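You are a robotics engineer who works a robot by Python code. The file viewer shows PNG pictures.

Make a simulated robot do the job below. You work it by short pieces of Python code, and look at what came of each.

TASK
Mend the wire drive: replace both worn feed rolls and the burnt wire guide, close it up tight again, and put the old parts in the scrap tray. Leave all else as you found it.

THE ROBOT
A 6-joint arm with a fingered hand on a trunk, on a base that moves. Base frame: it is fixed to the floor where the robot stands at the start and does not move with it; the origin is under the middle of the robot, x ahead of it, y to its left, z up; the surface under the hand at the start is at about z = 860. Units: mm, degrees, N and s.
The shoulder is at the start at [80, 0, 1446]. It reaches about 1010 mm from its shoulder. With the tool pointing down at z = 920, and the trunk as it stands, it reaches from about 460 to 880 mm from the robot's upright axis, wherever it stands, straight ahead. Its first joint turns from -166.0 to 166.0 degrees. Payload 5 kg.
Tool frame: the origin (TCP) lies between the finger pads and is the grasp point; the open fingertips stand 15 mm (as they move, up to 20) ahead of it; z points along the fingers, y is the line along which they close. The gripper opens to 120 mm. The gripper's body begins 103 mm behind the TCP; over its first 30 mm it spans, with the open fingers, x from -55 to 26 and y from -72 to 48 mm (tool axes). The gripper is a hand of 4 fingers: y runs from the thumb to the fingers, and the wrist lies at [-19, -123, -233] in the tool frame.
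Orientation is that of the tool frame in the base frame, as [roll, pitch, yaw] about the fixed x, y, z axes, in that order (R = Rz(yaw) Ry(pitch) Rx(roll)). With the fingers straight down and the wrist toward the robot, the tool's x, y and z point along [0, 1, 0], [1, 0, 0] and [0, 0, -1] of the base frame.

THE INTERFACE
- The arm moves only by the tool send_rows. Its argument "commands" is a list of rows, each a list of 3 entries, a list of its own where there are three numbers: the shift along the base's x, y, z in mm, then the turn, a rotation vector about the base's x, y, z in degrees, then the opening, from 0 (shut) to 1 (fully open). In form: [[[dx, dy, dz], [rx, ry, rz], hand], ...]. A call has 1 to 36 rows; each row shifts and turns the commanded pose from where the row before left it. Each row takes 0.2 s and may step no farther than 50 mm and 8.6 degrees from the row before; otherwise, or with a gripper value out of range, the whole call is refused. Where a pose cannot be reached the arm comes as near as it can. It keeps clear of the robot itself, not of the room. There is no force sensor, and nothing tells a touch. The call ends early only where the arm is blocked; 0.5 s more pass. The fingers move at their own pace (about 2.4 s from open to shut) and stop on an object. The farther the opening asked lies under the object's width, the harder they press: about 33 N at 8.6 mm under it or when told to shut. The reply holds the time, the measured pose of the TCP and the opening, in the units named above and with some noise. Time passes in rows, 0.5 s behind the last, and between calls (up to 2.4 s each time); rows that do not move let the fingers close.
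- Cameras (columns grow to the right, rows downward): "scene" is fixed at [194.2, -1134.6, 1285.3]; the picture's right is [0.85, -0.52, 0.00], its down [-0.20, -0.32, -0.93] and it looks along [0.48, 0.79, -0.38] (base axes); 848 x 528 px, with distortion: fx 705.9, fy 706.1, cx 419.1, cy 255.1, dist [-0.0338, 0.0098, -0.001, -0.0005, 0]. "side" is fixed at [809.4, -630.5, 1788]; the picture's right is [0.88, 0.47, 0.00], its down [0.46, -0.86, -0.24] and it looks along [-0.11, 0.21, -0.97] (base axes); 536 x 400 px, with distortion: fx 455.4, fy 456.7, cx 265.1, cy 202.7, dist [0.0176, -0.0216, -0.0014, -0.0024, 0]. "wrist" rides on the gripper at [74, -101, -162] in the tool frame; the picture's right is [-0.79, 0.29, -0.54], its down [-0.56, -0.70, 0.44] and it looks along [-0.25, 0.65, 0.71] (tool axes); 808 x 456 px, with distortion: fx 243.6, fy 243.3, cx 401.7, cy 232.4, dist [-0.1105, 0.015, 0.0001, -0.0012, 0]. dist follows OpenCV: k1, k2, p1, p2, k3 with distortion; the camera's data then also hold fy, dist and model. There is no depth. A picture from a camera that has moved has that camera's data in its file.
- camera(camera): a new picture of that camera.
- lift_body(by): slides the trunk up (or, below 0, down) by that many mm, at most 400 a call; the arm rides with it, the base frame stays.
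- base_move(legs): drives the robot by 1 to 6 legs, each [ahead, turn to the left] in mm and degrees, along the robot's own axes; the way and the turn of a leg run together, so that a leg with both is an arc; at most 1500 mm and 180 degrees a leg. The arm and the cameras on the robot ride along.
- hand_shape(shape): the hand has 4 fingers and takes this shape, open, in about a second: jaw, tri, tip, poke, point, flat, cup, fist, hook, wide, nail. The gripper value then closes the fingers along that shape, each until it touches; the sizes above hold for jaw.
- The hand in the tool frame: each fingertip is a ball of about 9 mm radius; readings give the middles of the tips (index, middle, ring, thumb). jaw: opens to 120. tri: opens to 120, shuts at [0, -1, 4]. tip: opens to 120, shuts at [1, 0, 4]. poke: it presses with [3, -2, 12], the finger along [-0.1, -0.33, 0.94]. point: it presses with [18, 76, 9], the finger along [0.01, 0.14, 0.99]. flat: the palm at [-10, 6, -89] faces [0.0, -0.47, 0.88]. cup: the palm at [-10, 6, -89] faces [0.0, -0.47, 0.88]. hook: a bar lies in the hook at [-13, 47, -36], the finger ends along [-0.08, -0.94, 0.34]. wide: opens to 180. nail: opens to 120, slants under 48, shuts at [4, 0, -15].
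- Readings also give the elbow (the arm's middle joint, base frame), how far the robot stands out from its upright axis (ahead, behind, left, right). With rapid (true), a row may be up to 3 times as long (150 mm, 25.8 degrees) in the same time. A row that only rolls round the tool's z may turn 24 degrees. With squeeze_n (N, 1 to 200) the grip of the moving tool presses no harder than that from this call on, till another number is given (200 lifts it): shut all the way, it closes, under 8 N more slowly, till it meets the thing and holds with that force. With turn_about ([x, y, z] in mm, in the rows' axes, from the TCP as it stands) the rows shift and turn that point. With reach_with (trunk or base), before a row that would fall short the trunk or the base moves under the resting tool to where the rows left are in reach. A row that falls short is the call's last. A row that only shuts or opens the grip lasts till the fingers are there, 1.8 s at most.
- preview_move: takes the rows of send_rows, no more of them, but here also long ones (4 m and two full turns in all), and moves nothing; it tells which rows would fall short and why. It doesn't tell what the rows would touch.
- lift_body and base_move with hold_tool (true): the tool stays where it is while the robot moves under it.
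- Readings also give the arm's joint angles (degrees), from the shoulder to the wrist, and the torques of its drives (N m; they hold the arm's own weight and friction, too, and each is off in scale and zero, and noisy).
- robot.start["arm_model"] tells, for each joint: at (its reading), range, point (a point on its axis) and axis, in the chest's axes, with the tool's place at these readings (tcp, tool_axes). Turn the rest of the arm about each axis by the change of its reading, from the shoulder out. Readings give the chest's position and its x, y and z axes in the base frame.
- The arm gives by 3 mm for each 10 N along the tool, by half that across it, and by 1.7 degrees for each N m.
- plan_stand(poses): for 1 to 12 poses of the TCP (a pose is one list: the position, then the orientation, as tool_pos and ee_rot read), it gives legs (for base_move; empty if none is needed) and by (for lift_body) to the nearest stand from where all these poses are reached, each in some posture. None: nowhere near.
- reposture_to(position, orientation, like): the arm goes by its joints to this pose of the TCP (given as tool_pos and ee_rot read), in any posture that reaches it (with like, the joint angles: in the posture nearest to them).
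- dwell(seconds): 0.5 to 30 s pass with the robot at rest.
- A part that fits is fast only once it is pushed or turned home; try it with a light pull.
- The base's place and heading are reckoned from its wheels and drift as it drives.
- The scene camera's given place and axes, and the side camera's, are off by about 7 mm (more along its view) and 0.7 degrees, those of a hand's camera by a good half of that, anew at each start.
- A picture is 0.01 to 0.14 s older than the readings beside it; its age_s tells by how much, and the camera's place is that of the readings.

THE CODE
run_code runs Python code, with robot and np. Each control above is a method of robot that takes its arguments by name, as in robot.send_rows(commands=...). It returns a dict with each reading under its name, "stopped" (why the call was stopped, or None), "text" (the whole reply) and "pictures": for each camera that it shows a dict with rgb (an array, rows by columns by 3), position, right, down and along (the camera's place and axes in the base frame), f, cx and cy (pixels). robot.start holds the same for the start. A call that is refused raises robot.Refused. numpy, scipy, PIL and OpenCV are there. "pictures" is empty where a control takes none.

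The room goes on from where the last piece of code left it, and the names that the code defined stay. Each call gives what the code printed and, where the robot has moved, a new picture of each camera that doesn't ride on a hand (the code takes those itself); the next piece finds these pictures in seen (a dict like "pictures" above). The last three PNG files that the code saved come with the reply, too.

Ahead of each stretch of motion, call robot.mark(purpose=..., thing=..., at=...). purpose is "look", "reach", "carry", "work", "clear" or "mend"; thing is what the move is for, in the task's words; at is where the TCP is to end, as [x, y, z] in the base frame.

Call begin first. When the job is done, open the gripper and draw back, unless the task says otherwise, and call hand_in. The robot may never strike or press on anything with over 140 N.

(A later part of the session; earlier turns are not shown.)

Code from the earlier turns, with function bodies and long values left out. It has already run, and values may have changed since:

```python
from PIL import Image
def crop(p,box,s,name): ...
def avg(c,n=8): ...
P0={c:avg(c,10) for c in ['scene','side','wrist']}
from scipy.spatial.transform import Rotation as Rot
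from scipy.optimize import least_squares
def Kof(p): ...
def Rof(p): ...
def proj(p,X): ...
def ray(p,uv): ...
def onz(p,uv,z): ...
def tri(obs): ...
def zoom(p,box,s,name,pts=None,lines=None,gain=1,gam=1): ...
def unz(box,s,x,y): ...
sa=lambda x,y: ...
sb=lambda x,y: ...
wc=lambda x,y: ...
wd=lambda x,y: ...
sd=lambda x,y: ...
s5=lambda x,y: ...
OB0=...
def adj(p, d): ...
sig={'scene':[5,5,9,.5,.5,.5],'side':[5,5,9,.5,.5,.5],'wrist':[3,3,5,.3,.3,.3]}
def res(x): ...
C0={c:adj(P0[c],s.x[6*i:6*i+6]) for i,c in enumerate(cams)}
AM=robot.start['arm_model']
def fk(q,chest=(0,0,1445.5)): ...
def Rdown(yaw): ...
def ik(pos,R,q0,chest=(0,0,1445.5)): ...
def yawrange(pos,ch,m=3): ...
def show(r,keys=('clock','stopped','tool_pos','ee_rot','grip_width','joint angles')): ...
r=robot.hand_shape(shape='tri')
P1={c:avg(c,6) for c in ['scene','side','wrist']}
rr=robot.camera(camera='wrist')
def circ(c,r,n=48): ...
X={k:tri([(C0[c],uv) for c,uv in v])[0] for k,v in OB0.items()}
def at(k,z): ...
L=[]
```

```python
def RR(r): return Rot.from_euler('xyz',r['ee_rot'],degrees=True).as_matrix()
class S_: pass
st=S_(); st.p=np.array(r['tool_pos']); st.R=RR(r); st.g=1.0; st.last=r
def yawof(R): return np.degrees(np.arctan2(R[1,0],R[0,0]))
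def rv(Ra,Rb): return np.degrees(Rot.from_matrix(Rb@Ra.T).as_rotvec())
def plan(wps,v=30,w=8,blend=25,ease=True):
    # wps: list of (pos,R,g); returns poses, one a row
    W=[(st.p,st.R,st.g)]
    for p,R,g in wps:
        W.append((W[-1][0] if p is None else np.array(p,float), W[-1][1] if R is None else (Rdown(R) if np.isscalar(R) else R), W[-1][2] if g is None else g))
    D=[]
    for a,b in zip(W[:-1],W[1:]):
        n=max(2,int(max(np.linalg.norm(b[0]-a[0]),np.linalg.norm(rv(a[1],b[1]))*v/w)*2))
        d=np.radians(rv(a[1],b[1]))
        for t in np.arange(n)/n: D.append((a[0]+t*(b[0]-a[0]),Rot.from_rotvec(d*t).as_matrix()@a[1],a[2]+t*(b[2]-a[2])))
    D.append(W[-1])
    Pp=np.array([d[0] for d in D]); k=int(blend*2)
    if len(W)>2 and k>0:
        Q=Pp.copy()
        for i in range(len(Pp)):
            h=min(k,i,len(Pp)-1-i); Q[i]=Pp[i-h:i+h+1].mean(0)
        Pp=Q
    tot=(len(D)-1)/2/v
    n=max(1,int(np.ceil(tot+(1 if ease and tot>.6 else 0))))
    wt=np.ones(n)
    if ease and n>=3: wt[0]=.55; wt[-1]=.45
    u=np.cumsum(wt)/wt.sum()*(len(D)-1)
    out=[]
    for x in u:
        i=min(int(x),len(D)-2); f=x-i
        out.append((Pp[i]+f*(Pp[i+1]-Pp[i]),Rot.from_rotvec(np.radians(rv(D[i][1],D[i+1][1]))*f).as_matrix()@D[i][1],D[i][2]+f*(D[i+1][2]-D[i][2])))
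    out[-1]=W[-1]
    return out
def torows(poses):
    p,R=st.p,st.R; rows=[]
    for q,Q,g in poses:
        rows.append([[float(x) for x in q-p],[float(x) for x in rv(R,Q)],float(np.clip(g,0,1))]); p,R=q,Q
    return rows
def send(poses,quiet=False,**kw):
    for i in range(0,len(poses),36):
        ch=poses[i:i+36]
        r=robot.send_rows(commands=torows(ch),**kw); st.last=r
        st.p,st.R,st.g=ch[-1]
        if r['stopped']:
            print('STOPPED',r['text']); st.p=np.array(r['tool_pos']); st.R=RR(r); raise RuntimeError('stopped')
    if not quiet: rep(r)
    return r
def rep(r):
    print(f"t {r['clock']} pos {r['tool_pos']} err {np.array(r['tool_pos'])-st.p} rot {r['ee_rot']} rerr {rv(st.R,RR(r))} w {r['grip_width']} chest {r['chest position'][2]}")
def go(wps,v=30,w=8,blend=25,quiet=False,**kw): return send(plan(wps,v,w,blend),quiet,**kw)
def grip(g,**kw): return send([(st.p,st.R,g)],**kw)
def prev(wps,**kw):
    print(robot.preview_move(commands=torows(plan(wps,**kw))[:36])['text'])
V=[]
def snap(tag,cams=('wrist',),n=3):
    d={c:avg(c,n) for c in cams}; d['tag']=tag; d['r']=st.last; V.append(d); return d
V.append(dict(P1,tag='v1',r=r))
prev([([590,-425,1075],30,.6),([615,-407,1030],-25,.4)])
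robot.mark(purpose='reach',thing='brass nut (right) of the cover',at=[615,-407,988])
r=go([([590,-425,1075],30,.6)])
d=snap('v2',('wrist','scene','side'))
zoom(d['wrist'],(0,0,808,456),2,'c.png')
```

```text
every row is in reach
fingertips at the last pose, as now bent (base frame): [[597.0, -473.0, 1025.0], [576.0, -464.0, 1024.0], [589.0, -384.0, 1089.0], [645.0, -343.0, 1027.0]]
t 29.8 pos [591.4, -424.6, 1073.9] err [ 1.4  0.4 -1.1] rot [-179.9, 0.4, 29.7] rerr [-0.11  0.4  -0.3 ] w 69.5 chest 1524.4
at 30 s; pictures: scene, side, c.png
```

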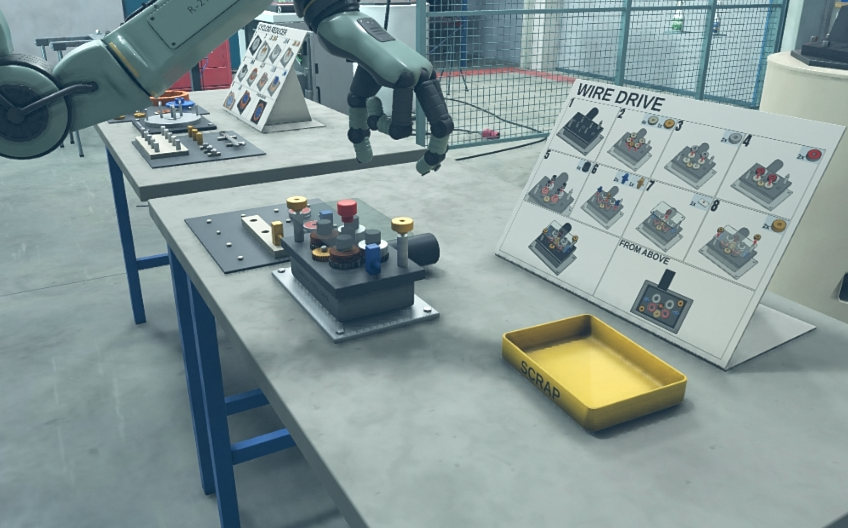

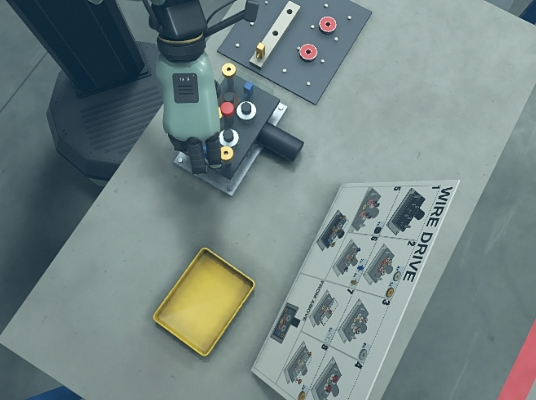

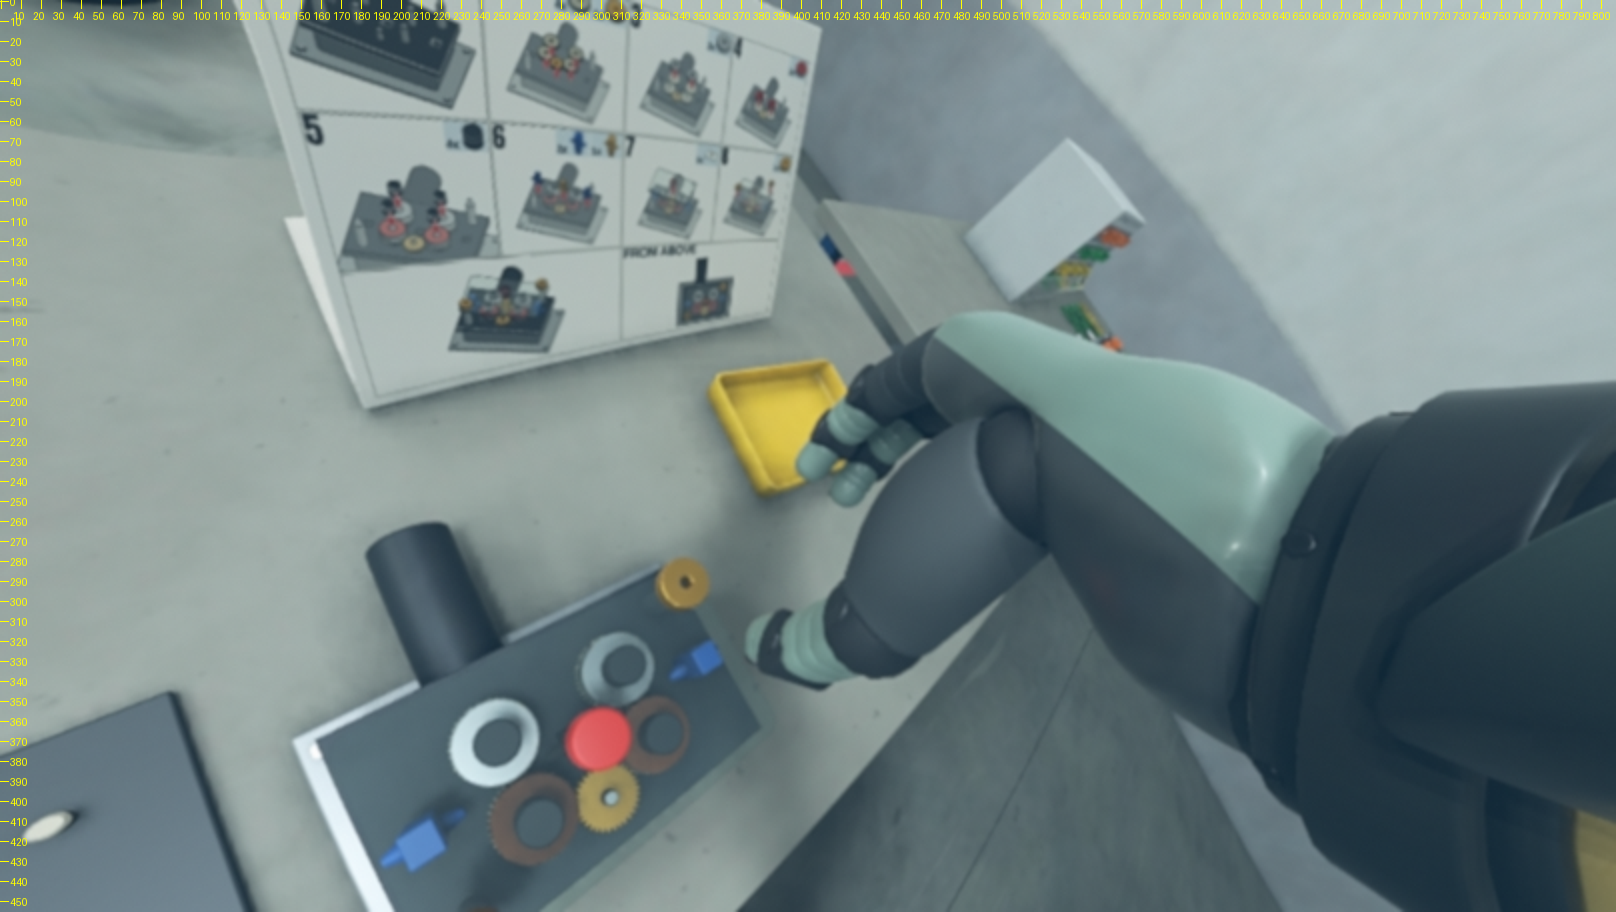

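```python
r=go([([615,-407,1022],-25,.38)])
print(r['fingertips'],r['joint angles'])
d=snap('v3',('wrist','scene','side'))
zoom(d['wrist'],(0,0,808,456),2,'c.png')
zoom(d['scene'],(350,110,480,280),7,'a.png',gam=.7)
```

```text
t 31.9 pos [615.9, -407.2, 1020.3] err [ 0.9 -0.2 -1.7] rot [179.9, 0.0, -25.3] rerr [-0.09  0.04 -0.3 ] w 43.5 chest 1524.4
[[11.2, 31.0, 4.7], [-11.0, 30.7, 4.5], [-32.9, -9.2, -66.1], [0.3, -31.1, 3.3]] [-39.0, 34.5, 0.0, 69.4, -37.7, -114.8, 99.9]
at 32 s; pictures: scene, side, c.png, a.png
```

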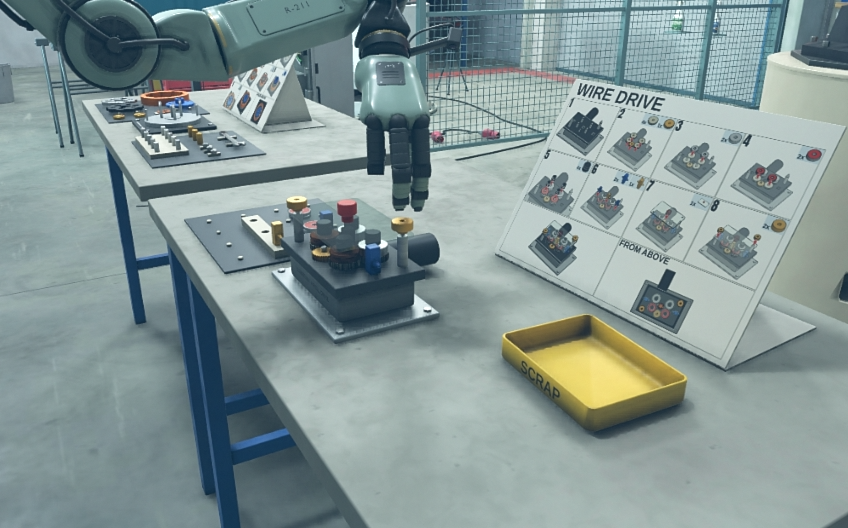

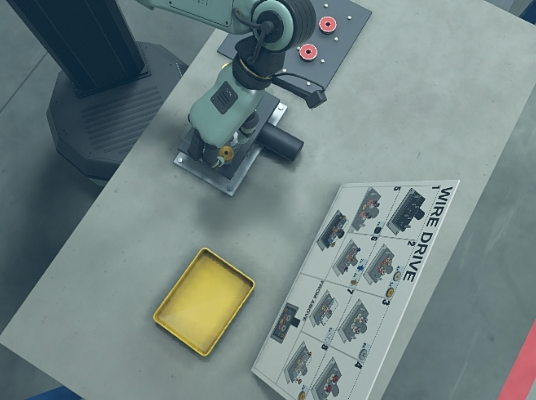

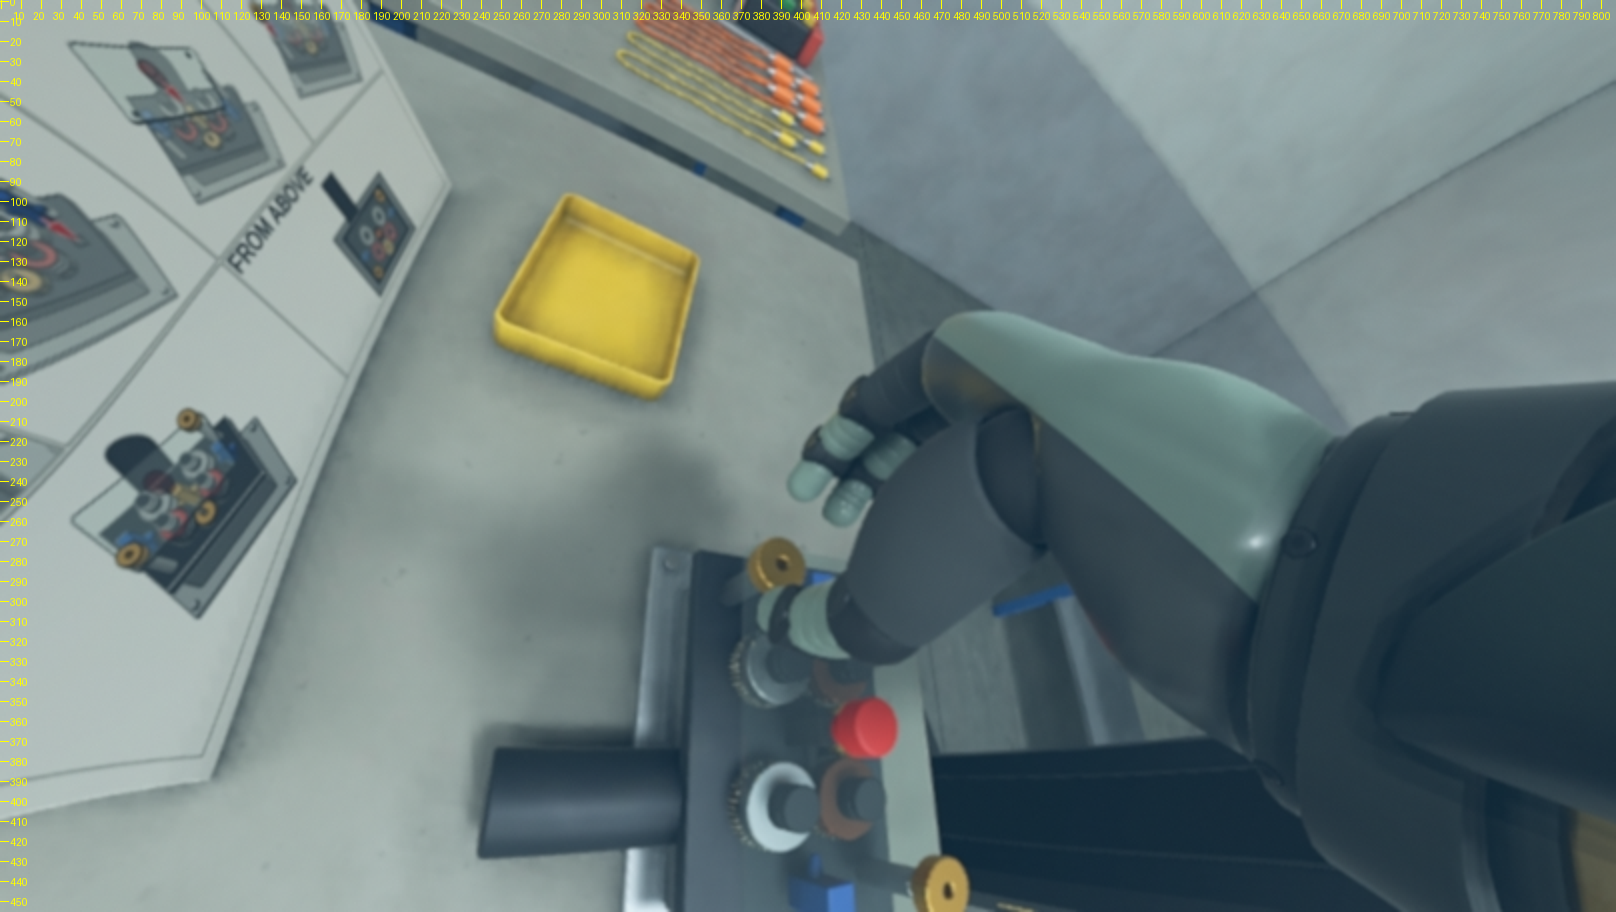

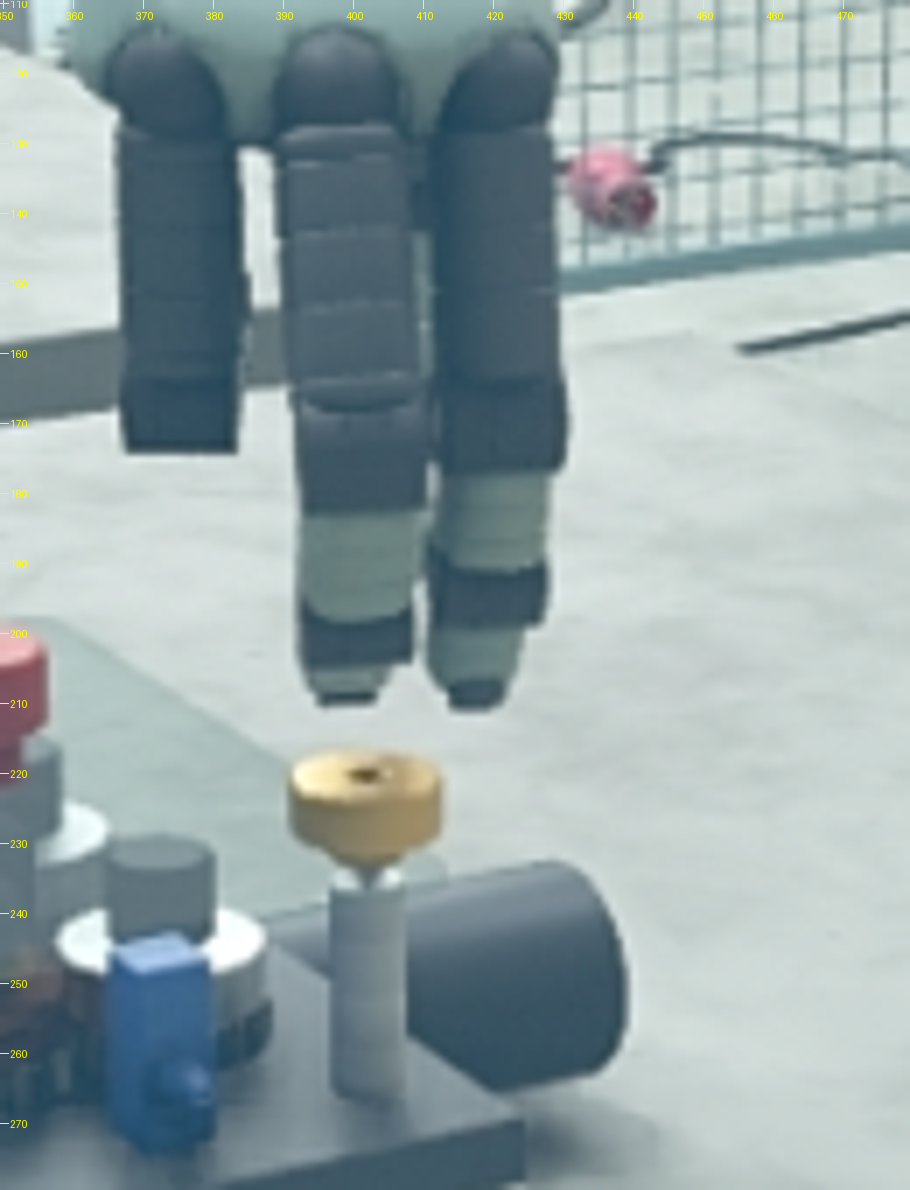

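```python
zoom(V[0]['wrist'],(140,170,370,370),6,'a.png')
zoom(V[1]['wrist'],(130,170,430,456),5,'b.png')
zoom(V[2]['wrist'],(300,230,500,456),6,'c.png')
```

```text
at 32 s; pictures: a.png, b.png, c.png
```

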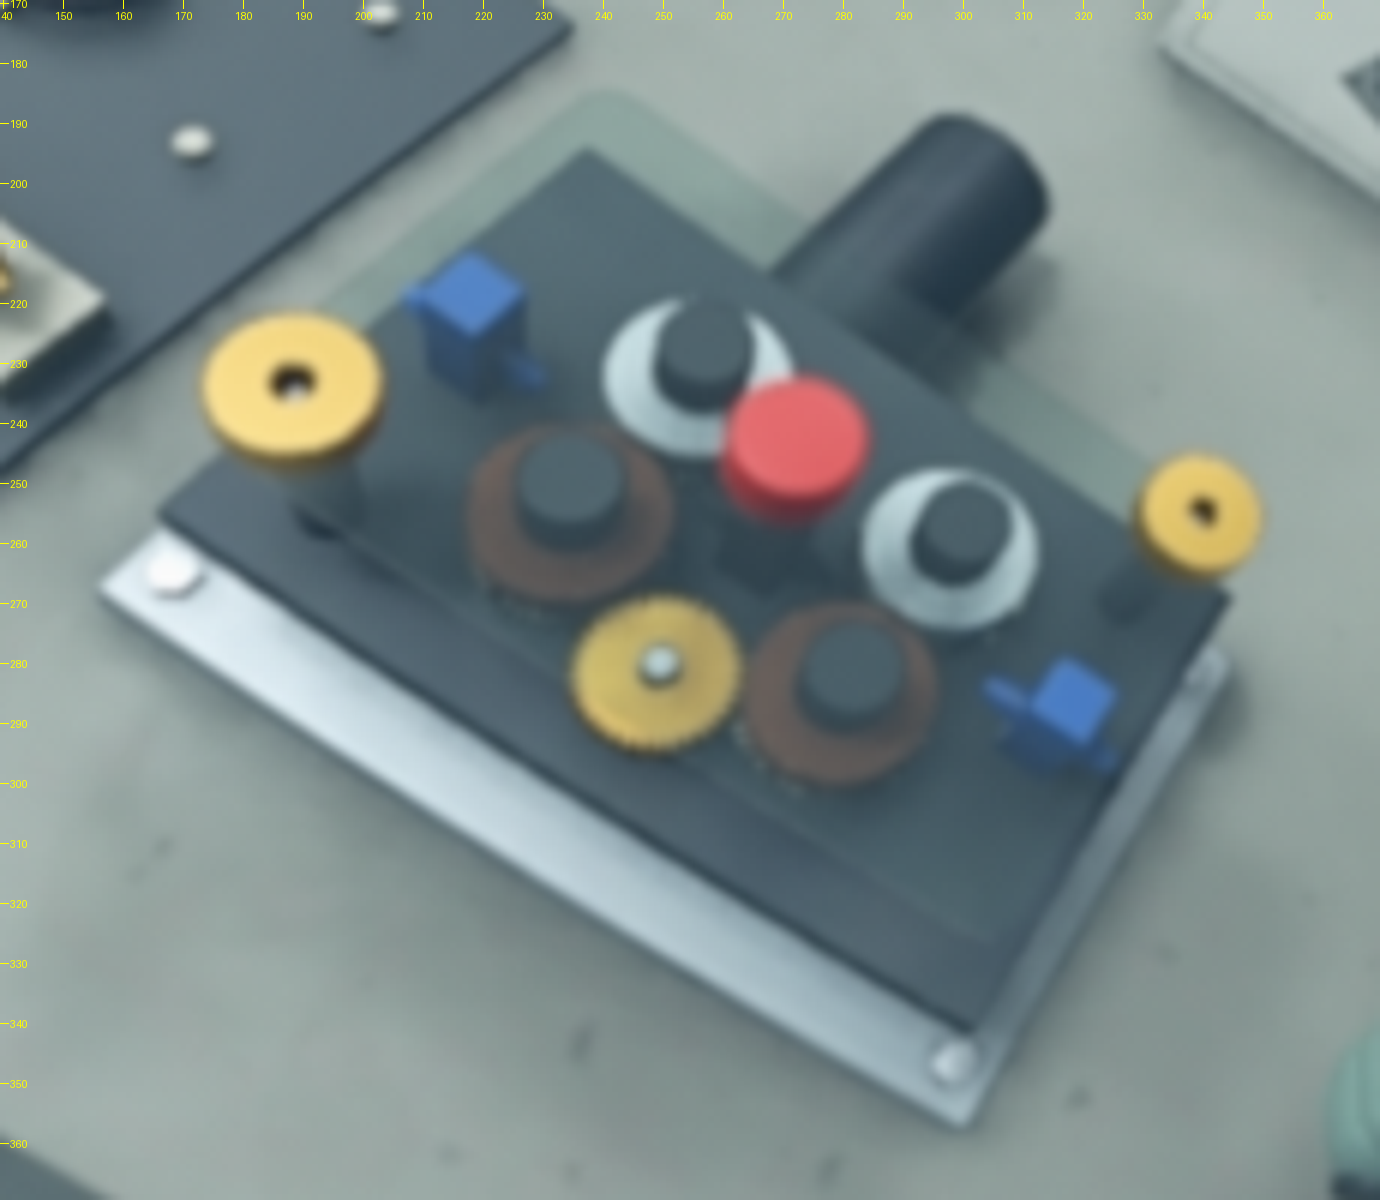

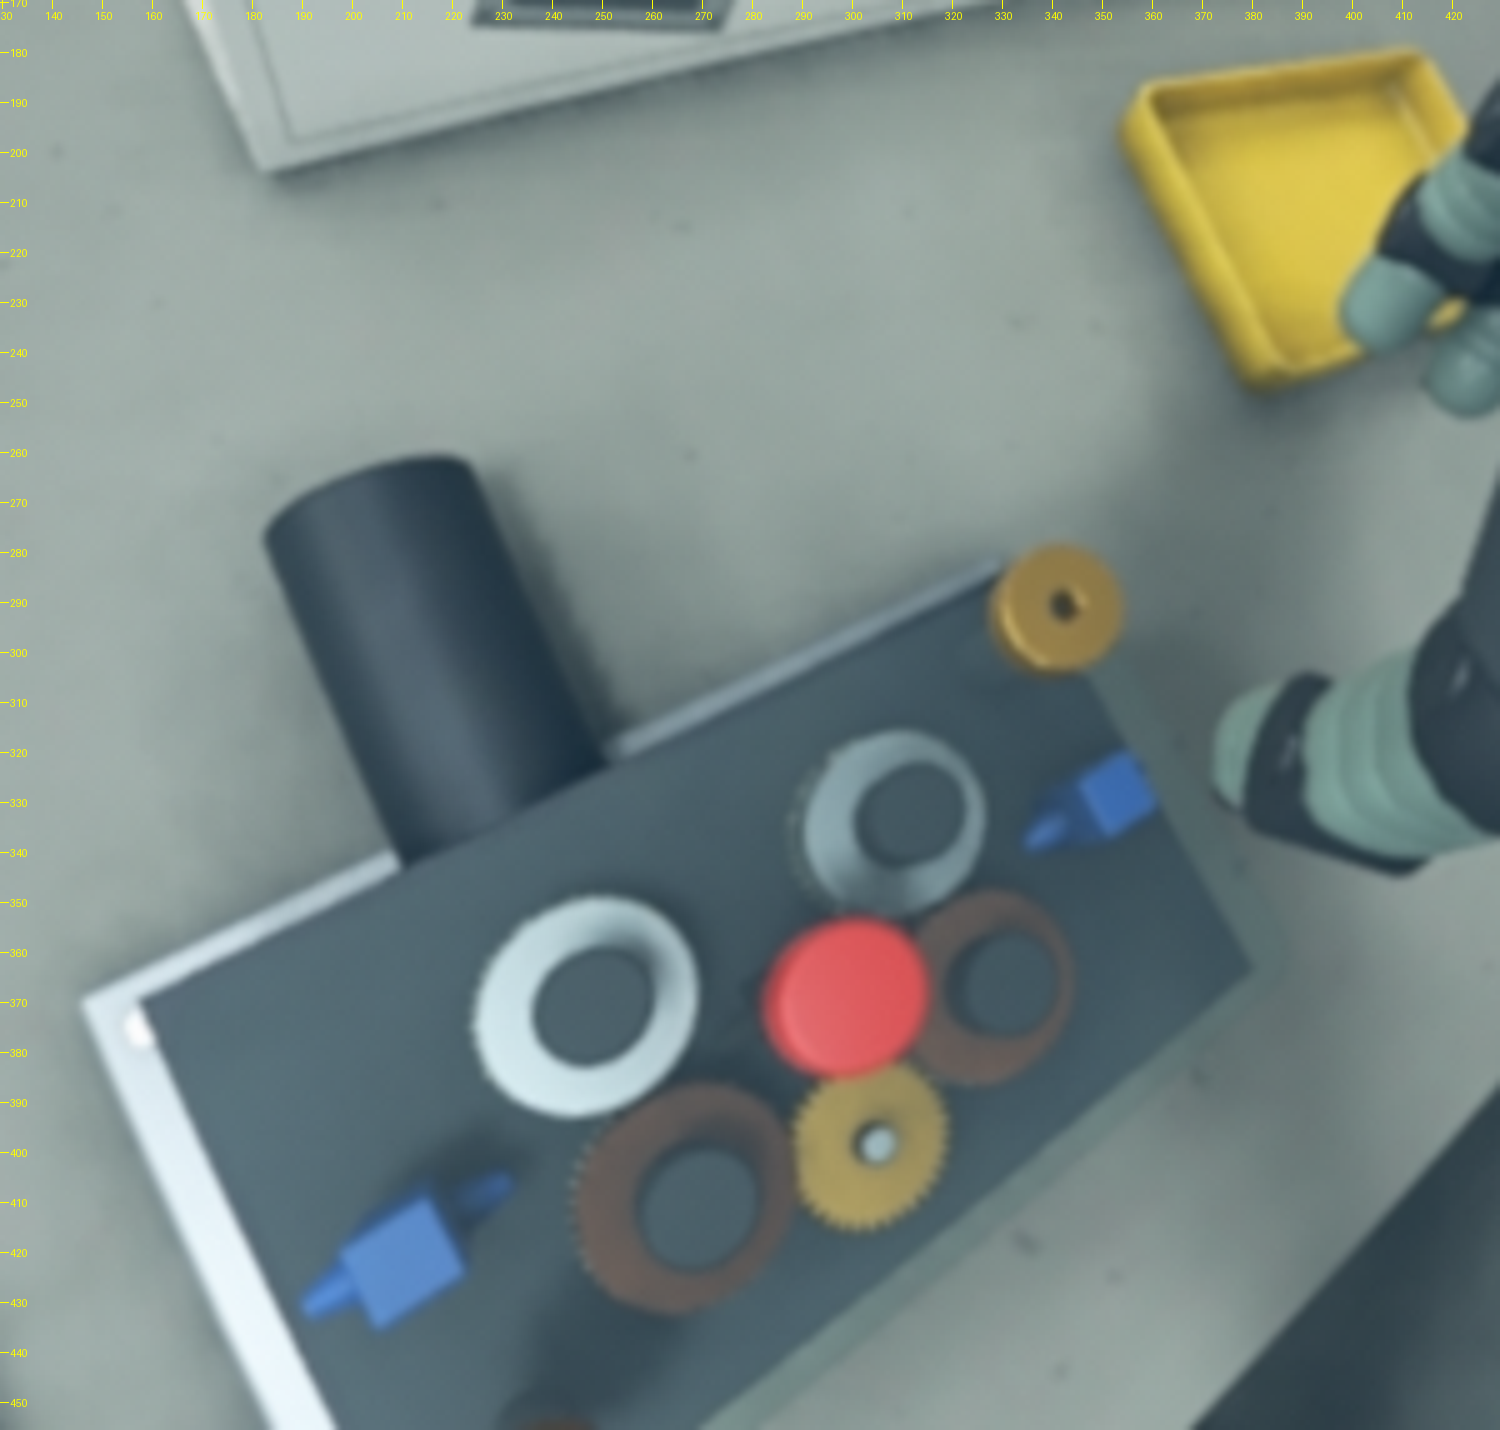

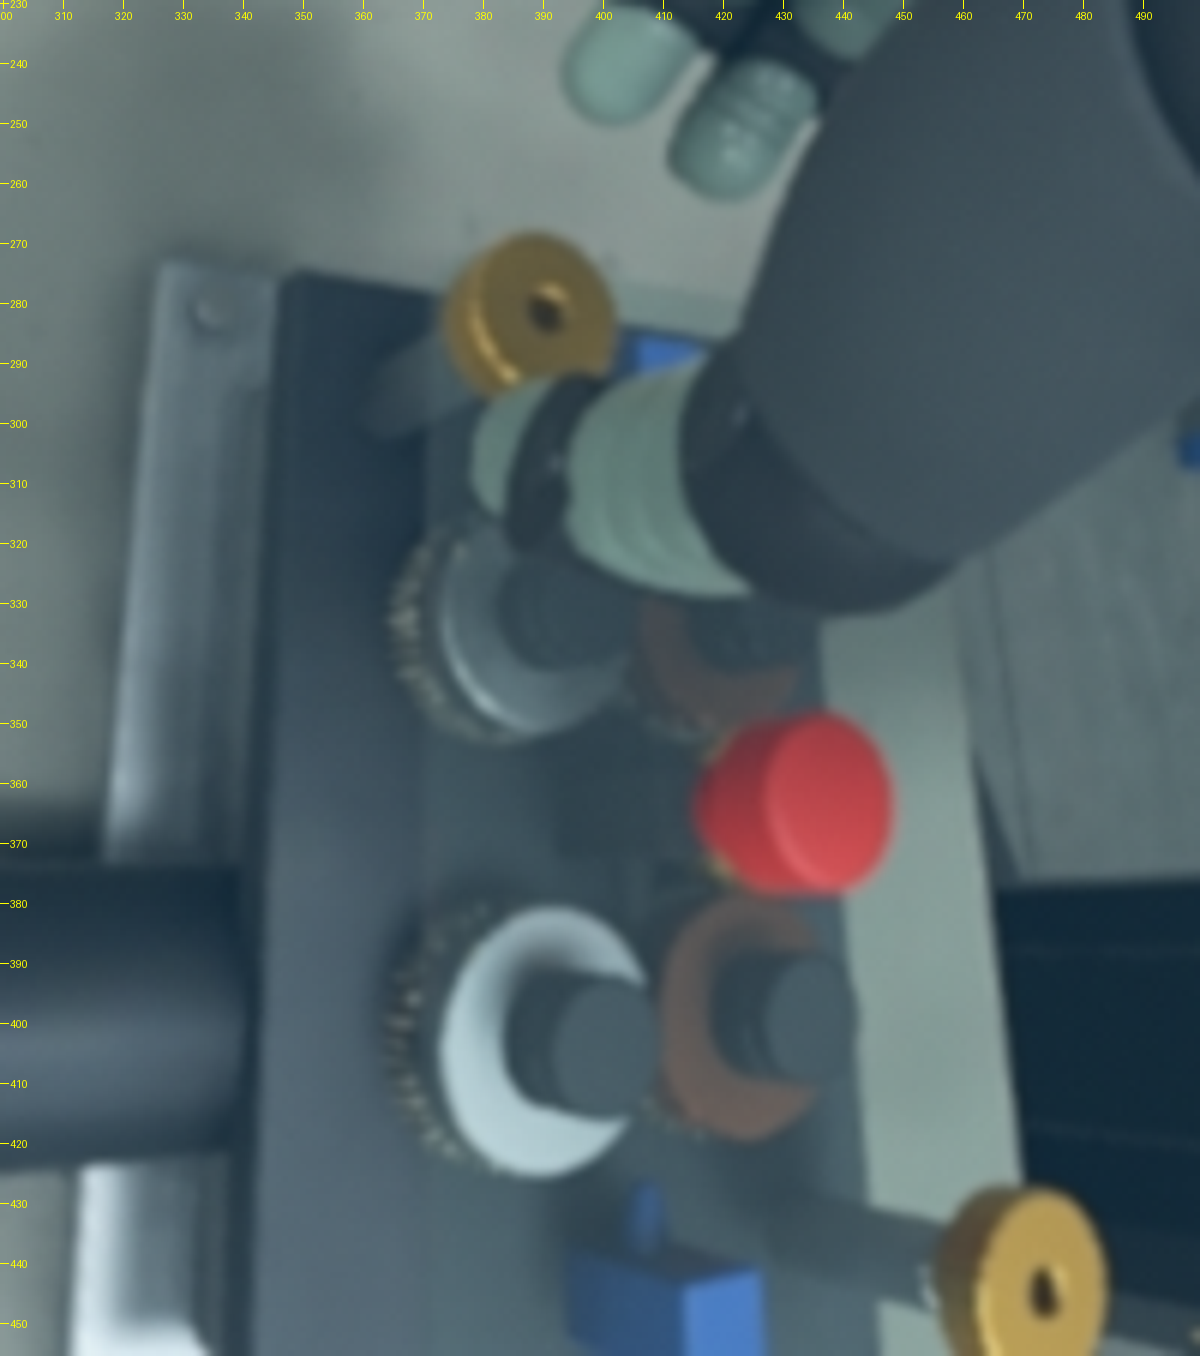

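```python
OBS=[] # (view key, name, uv, sigma)
for k,v in OB0.items():
    for c,uv in v: OBS.append(('w0' if c=='wrist' else c,k,uv,0.8 if k in('bFR','shBL','shTL') else 0.3))
def addobs(vi,box,s,d,sg=0.35):
    for k,xy in d.items(): OBS.append((vi,k,unz(box,s,*xy),sg))
addobs(0,(140,170),6,dict(nutA=(293,383),nutB=(1203,511),knob=(800,436),pin=(660,663),blueL=(471,292),blueR=(1073,700),capL=(571,480),capR=(854,667),capFL=(706,343),capFR=(965,525),plFL=(587,147),plFR=(1232,597),plNL=(157,512),plNR=(975,1030),bNL=(172,570),bNR=(953,1060),m1=(191,141),f1=(380,13),matFR=(575,25)))
addobs(0,(0,0),2,dict(new1=(224.5,250.5),new2=(304.5,315.5),h1=(99,318),h2=(189,376.5),s1=(183.5,501),s2=(83.5,441.5),m4=(130.5,234.5),f4=(223,208),shTL=(831,111)),0.5)
addobs(1,(130,170),5,dict(nutB=(1066,605),knob=(852,997),pin=(878,1144),blueL=(402,1262),blueR=(1119,793),capL=(703,1210),capR=(1010,985),capFL=(597,1007),capFR=(917,812),plFL=(137,1000),plNR=(1255,969)))
addobs(1,(0,0),2,dict(matFR=(173,690),f1=(47,826)),0.6)
addobs(2,(300,230),6,dict(nutB=(548,308),knob=(830,802),nutA=(1047,1292),capFL=(607,1048),capL=(812,1018),plFR=(297,269)))
TIP=[(2,np.array([11.2,31,4.7]),unz((300,230),6,615,73),0.6),(2,np.array([-11,30.7,4.5]),unz((300,230),6,721,148),0.6)]
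def toolpose(p):
    # tool pose that belongs to a wrist picture
    R=Rof(p).T@Mw_R; return p['position']-R@Mw_t,R
_R=Rdown(90); Mw_R=Rof(P0['wrist'])@_R; Mw_t=_R.T@(P0['wrist']['position']-np.array([559.7,-444,1117.8]))
print(Mw_t,Mw_R)
for v in V: 
    t,R=toolpose(v['wrist']); print(t-v['r']['tool_pos'],rv(RR(v['r']),R), v['wrist']['position'])
print([robot.camera(camera='wrist')['pictures']['wrist']['position'] for i in range(4)])
def shiftview(p,d,piv):
    q=dict(p); Rr=Rot.from_rotvec(np.radians(d[3:6])).as_matrix()
    q['position']=piv+Rr@(p['position']-piv)+d[:3]
    for k in ('right','down','along'): q[k]=Rr@p[k]
    return q
CAL={}
def bundle(verbose=True,extra=None):
    global CS,CD,X
    nm=sorted({o[1] for o in OBS}); vs=sorted({o[0] for o in OBS if isinstance(o[0],int)})
    ni={k:i for i,k in enumerate(nm)}; o0=21+6*len(vs)
    grp={}
    for o in OBS: grp.setdefault(o[0],[]).append(o)
    G={k:(np.array([ni[o[1]] for o in v]),np.array([o[2] for o in v]),np.array([o[3] for o in v])) for k,v in grp.items()}
    tp={v:toolpose(V[v]['wrist']) for v in range(len(V)) if 'wrist' in V[v]}
    def cams_(x):
        fr=np.r_[x[18:20],0,0,0,x[20]]; piv=np.array([0,-200,0.])
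        C={'scene':shiftview(adj(P0['scene'],x[0:6]),fr,piv),'side':shiftview(adj(P0['side'],x[6:12]),fr,piv),'w0':shiftview(adj(P0['wrist'],x[12:18]),fr,piv)}
        for j,v in enumerate(vs): C[v]=shiftview(adj(V[v]['wrist'],x[12:18]),x[21+6*j:27+6*j],tp[v][0])
        return C
    def res(x,det=False):
        C=cams_(x); Xs=x[o0:].reshape(-1,3); r=[]
        for k,(ii,uv,sg) in G.items():
            e=proj(C[k],Xs[ii])-uv; r.append((e/sg[:,None]).ravel())
            if det: print(k,'rms',np.sqrt((e**2).mean()).round(2),[(nm[i],np.round(a,1)) for i,a in zip(ii,e) if np.abs(a).max()>.8])
        for v,pt,uv,sg in TIP:
            e=proj(adj(V[v]['wrist'],x[12:18]),tp[v][0]+tp[v][1]@pt)[0]-uv; r.append(e/sg)
            if det: print('tip',e)
        if extra: r.append(extra(C,{k:Xs[i] for k,i in ni.items()},det))
        r+= [x[0:6]/sig['scene'],x[6:12]/sig['side'],x[12:18]/sig['wrist'],x[18:21]/[15,15,1.5],x[21:o0]/np.tile([.3,.3,.3,.07,.07,.07],len(vs))]
        return np.concatenate(r)
    x0=np.r_[CAL.get('x',np.zeros(21)),np.zeros(6*len(vs)),np.concatenate([X[k] for k in nm])]
    s=least_squares(res,x0,loss='soft_l1',f_scale=2,x_scale='jac'); x=s.x; CAL['x']=x[:21]
    C=cams_(x); CS,CD=C['scene'],C['side']
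    for k in nm: X[k]=x[o0+3*ni[k]:o0+3*ni[k]+3]
    if verbose:
        res(x,True); print(x[:18].reshape(3,6),x[18:21]); print(x[21:o0].reshape(-1,6))
        cov=np.linalg.inv(s.jac.T@s.jac); i=o0+3*ni['knob']; print('sd knob',np.sqrt(np.diag(cov)[i:i+3]))
        for k in ['nutA','nutB','knob','capL','capR','new1','new2','gnew','plNR']: print(k,X[k])
def W(d): return adj(d['wrist'],CAL['x'][12:18])
def SC(d): return dict(CS,rgb=d['scene']['rgb'])
def SD(d): return dict(CD,rgb=d['side']['rgb'])
bundle()
```

```text
[  75.  -101.9 -160.6] [[-0.79  0.29 -0.54]
 [-0.56 -0.7   0.44]
 [-0.25  0.65  0.71]]
[2.04 0.75 1.68] [-0.05  0.01 -0.1 ] [ 452.  -375.2 1279.4]
[-1.56 -0.79  2.48] [ 0.   -0.24  0.02] [ 604.9 -299.4 1236.7]
[-2.24  0.65  2.14] [-0.04  0.06  0.01] [ 725.3 -346.1 1182.7]
[array([ 725.3, -346.1, 1182.7]), array([ 725.3, -346.1, 1182.7]), array([ 725.3, -346.1, 1182.7]), array([ 725.3, -346.1, 1182.7])]
scene rms 0.19 []
w0 rms 0.24 [('bFR', array([-1.3,  0.5]))]
side rms 0.31 [('bFR', array([-0.1,  0.9])), ('shTL', array([ 0.5, -1. ])), ('shBL', array([0.4, 1.2]))]
0 rms 0.17 []
1 rms 0.27 []
2 rms 0.16 []
tip [-0.29 -0.01]
tip [0.43 0.37]
[[-4.05  0.28  9.37  0.12  0.05 -0.17]
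 [-1.82 -2.72  2.94 -0.    0.73 -0.26]
 [ 0.03  5.52 -5.92 -0.36 -0.28 -0.07]] [-4.08 -2.35 -0.53]
[[-0.19 -0.03 -0.29 -0.06  0.06 -0.02]
 [ 0.38 -0.03 -0.17 -0.   -0.02  0.01]
 [-0.14  0.07  0.03  0.    0.01  0.  ]]
sd knob [0.6  0.8  0.83]
nutA [ 529.54 -258.65  990.38]
nutB [ 607.63 -409.93  990.09]
knob [ 568.96 -334.    999.32]
capL [ 549.81 -299.98  966.31]
capR [ 547.1  -366.42  965.72]
new1 [635.92  -2.95 882.72]
new2 [627.82 -85.88 882.68]
gnew [ 539.58 -145.44  920.07]
plNR [ 502.95 -429.87  928.39]
at 32 s; pictures: none, as the robot has not moved
```

```python
for v in V:
    R=RR(v['r']); print(R.T@(v['wrist']['position']-v['r']['tool_pos']), v['r']['tool_pos'], (Rof(v['wrist'])@R).ravel().round(4).tolist())
print(robot.start['tool_pos'],P0['wrist']['position'], AM['tcp'])
for v in V:
    r_=v['r']; p,R,_=fk(r_['joint angles'],(0,0,0)); Rc=np.array(r_['chest axes']).T
    print(Rc@p+r_['chest position'],r_['tool_pos'],rv(RR(r_),Rc@R))
```

```text
[  76.07  -99.7  -162.24] [551.7, -450.7, 1116.9] [-0.7895, 0.2864, -0.5429, -0.5584, -0.7022, 0.4416, -0.2547, 0.6518, 0.7143]
[  72.62 -102.35 -163.13] [591.4, -424.6, 1073.9] [-0.7913, 0.2868, -0.54, -0.5579, -0.7001, 0.4457, -0.2502, 0.6539, 0.714]
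[  72.8  -101.71 -162.58] [615.9, -407.2, 1020.3] [-0.789, 0.2873, -0.5432, -0.5598, -0.7006, 0.4425, -0.2534, 0.6532, 0.7135]
[559.7, -444.0, 1117.8] [ 457.8 -369.  1278.4] [559.5, -444.4, -328.6]
[ 551.32 -449.81 1117.05] [551.7, -450.7, 1116.9] [-0.07  0.14 -0.14]
[ 590.04 -424.33 1075.67] [591.4, -424.6, 1073.9] [ 0.02 -0.18 -0.03]
[ 615.24 -405.84 1022.07] [615.9, -407.2, 1020.3] [ 0.03  0.02 -0.05]
at 32 s; pictures: none, as the robot has not moved
```

```python
Mw_t=np.array([74,-101,-162.]); Mw_R=np.mean([Rof(v['wrist'])@RR(v['r']) for v in V]+[Mw_R],0); u_,s_,v_=np.linalg.svd(Mw_R); Mw_R=u_@v_
bundle()
def ball(p,c,r=9):
    d=c-p['position']; d/=np.linalg.norm(d); a=np.cross(d,[0.1,0.2,1]); a/=np.linalg.norm(a); b=np.cross(d,a)
    t=np.linspace(0,2*np.pi,33); return proj(p,c+r*(np.outer(np.cos(t),a)+np.outer(np.sin(t),b)))
def tipsof(d):
    t,R=toolpose(d['wrist']); return [t+R@np.array(f) for f in d['r']['fingertips']]
ims=[]
for v,box in zip(V,[(300,100,460,160),(320,125,480,185),(330,170,490,230)]):
    ims.append(np.array(zoom(v['scene'],box,9,None,lines=[ball(CS,c) for c in tipsof(v)],gam=.7)))
Image.fromarray(np.vstack(ims)).save('a.png')
ims=[]
for v,box in zip(V,[(160,120,240,190)]*3):
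    ims.append(np.array(zoom(v['side'],box,8,None,lines=[ball(CD,c) for c in tipsof(v)],gam=.6)))
Image.fromarray(np.hstack(ims)).save('b.png')
ims=[]
for v in V:
    ims.append(np.array(zoom(v['wrist'],(350,200,450,380),6,None,lines=[ball(W(v),c) for c in tipsof(v)],gam=.7)))
Image.fromarray(np.hstack(ims)).save('c.png')
```

```text
scene rms 0.19 []
w0 rms 0.24 [('bFR', array([-1.3,  0.5]))]
side rms 0.31 [('bFR', array([-0.1,  0.9])), ('shTL', array([ 0.5, -1. ])), ('shBL', array([0.4, 1.2]))]
0 rms 0.16 []
1 rms 0.26 []
2 rms 0.16 []
tip [-0.57 -0.21]
tip [0.29 0.26]
[[-4.15  2.07  9.98  0.08  0.06 -0.18]
 [-1.64 -2.58  5.01 -0.04  0.72 -0.26]
 [-1.62  6.56 -4.1  -0.37 -0.26 -0.09]] [-4.06 -2.46 -0.53]
[[-0.16 -0.09 -0.27 -0.07  0.06 -0.01]
 [ 0.35 -0.05 -0.17 -0.01 -0.02  0.01]
 [-0.15  0.14  0.01  0.    0.01 -0.  ]]
sd knob [0.6  0.8  0.84]
nutA [ 529.54 -258.57  987.61]
nutB [ 607.7  -409.91  987.35]
knob [ 569.   -333.95  996.56]
capL [ 549.83 -299.91  963.52]
capR [ 547.13 -366.38  962.97]
new1 [636.    -2.68 879.61]
new2 [627.9  -85.68 879.62]
gnew [ 539.6  -145.31  917.12]
plNR [ 502.96 -429.86  925.67]
at 32 s; pictures: a.png, b.png, c.png
```

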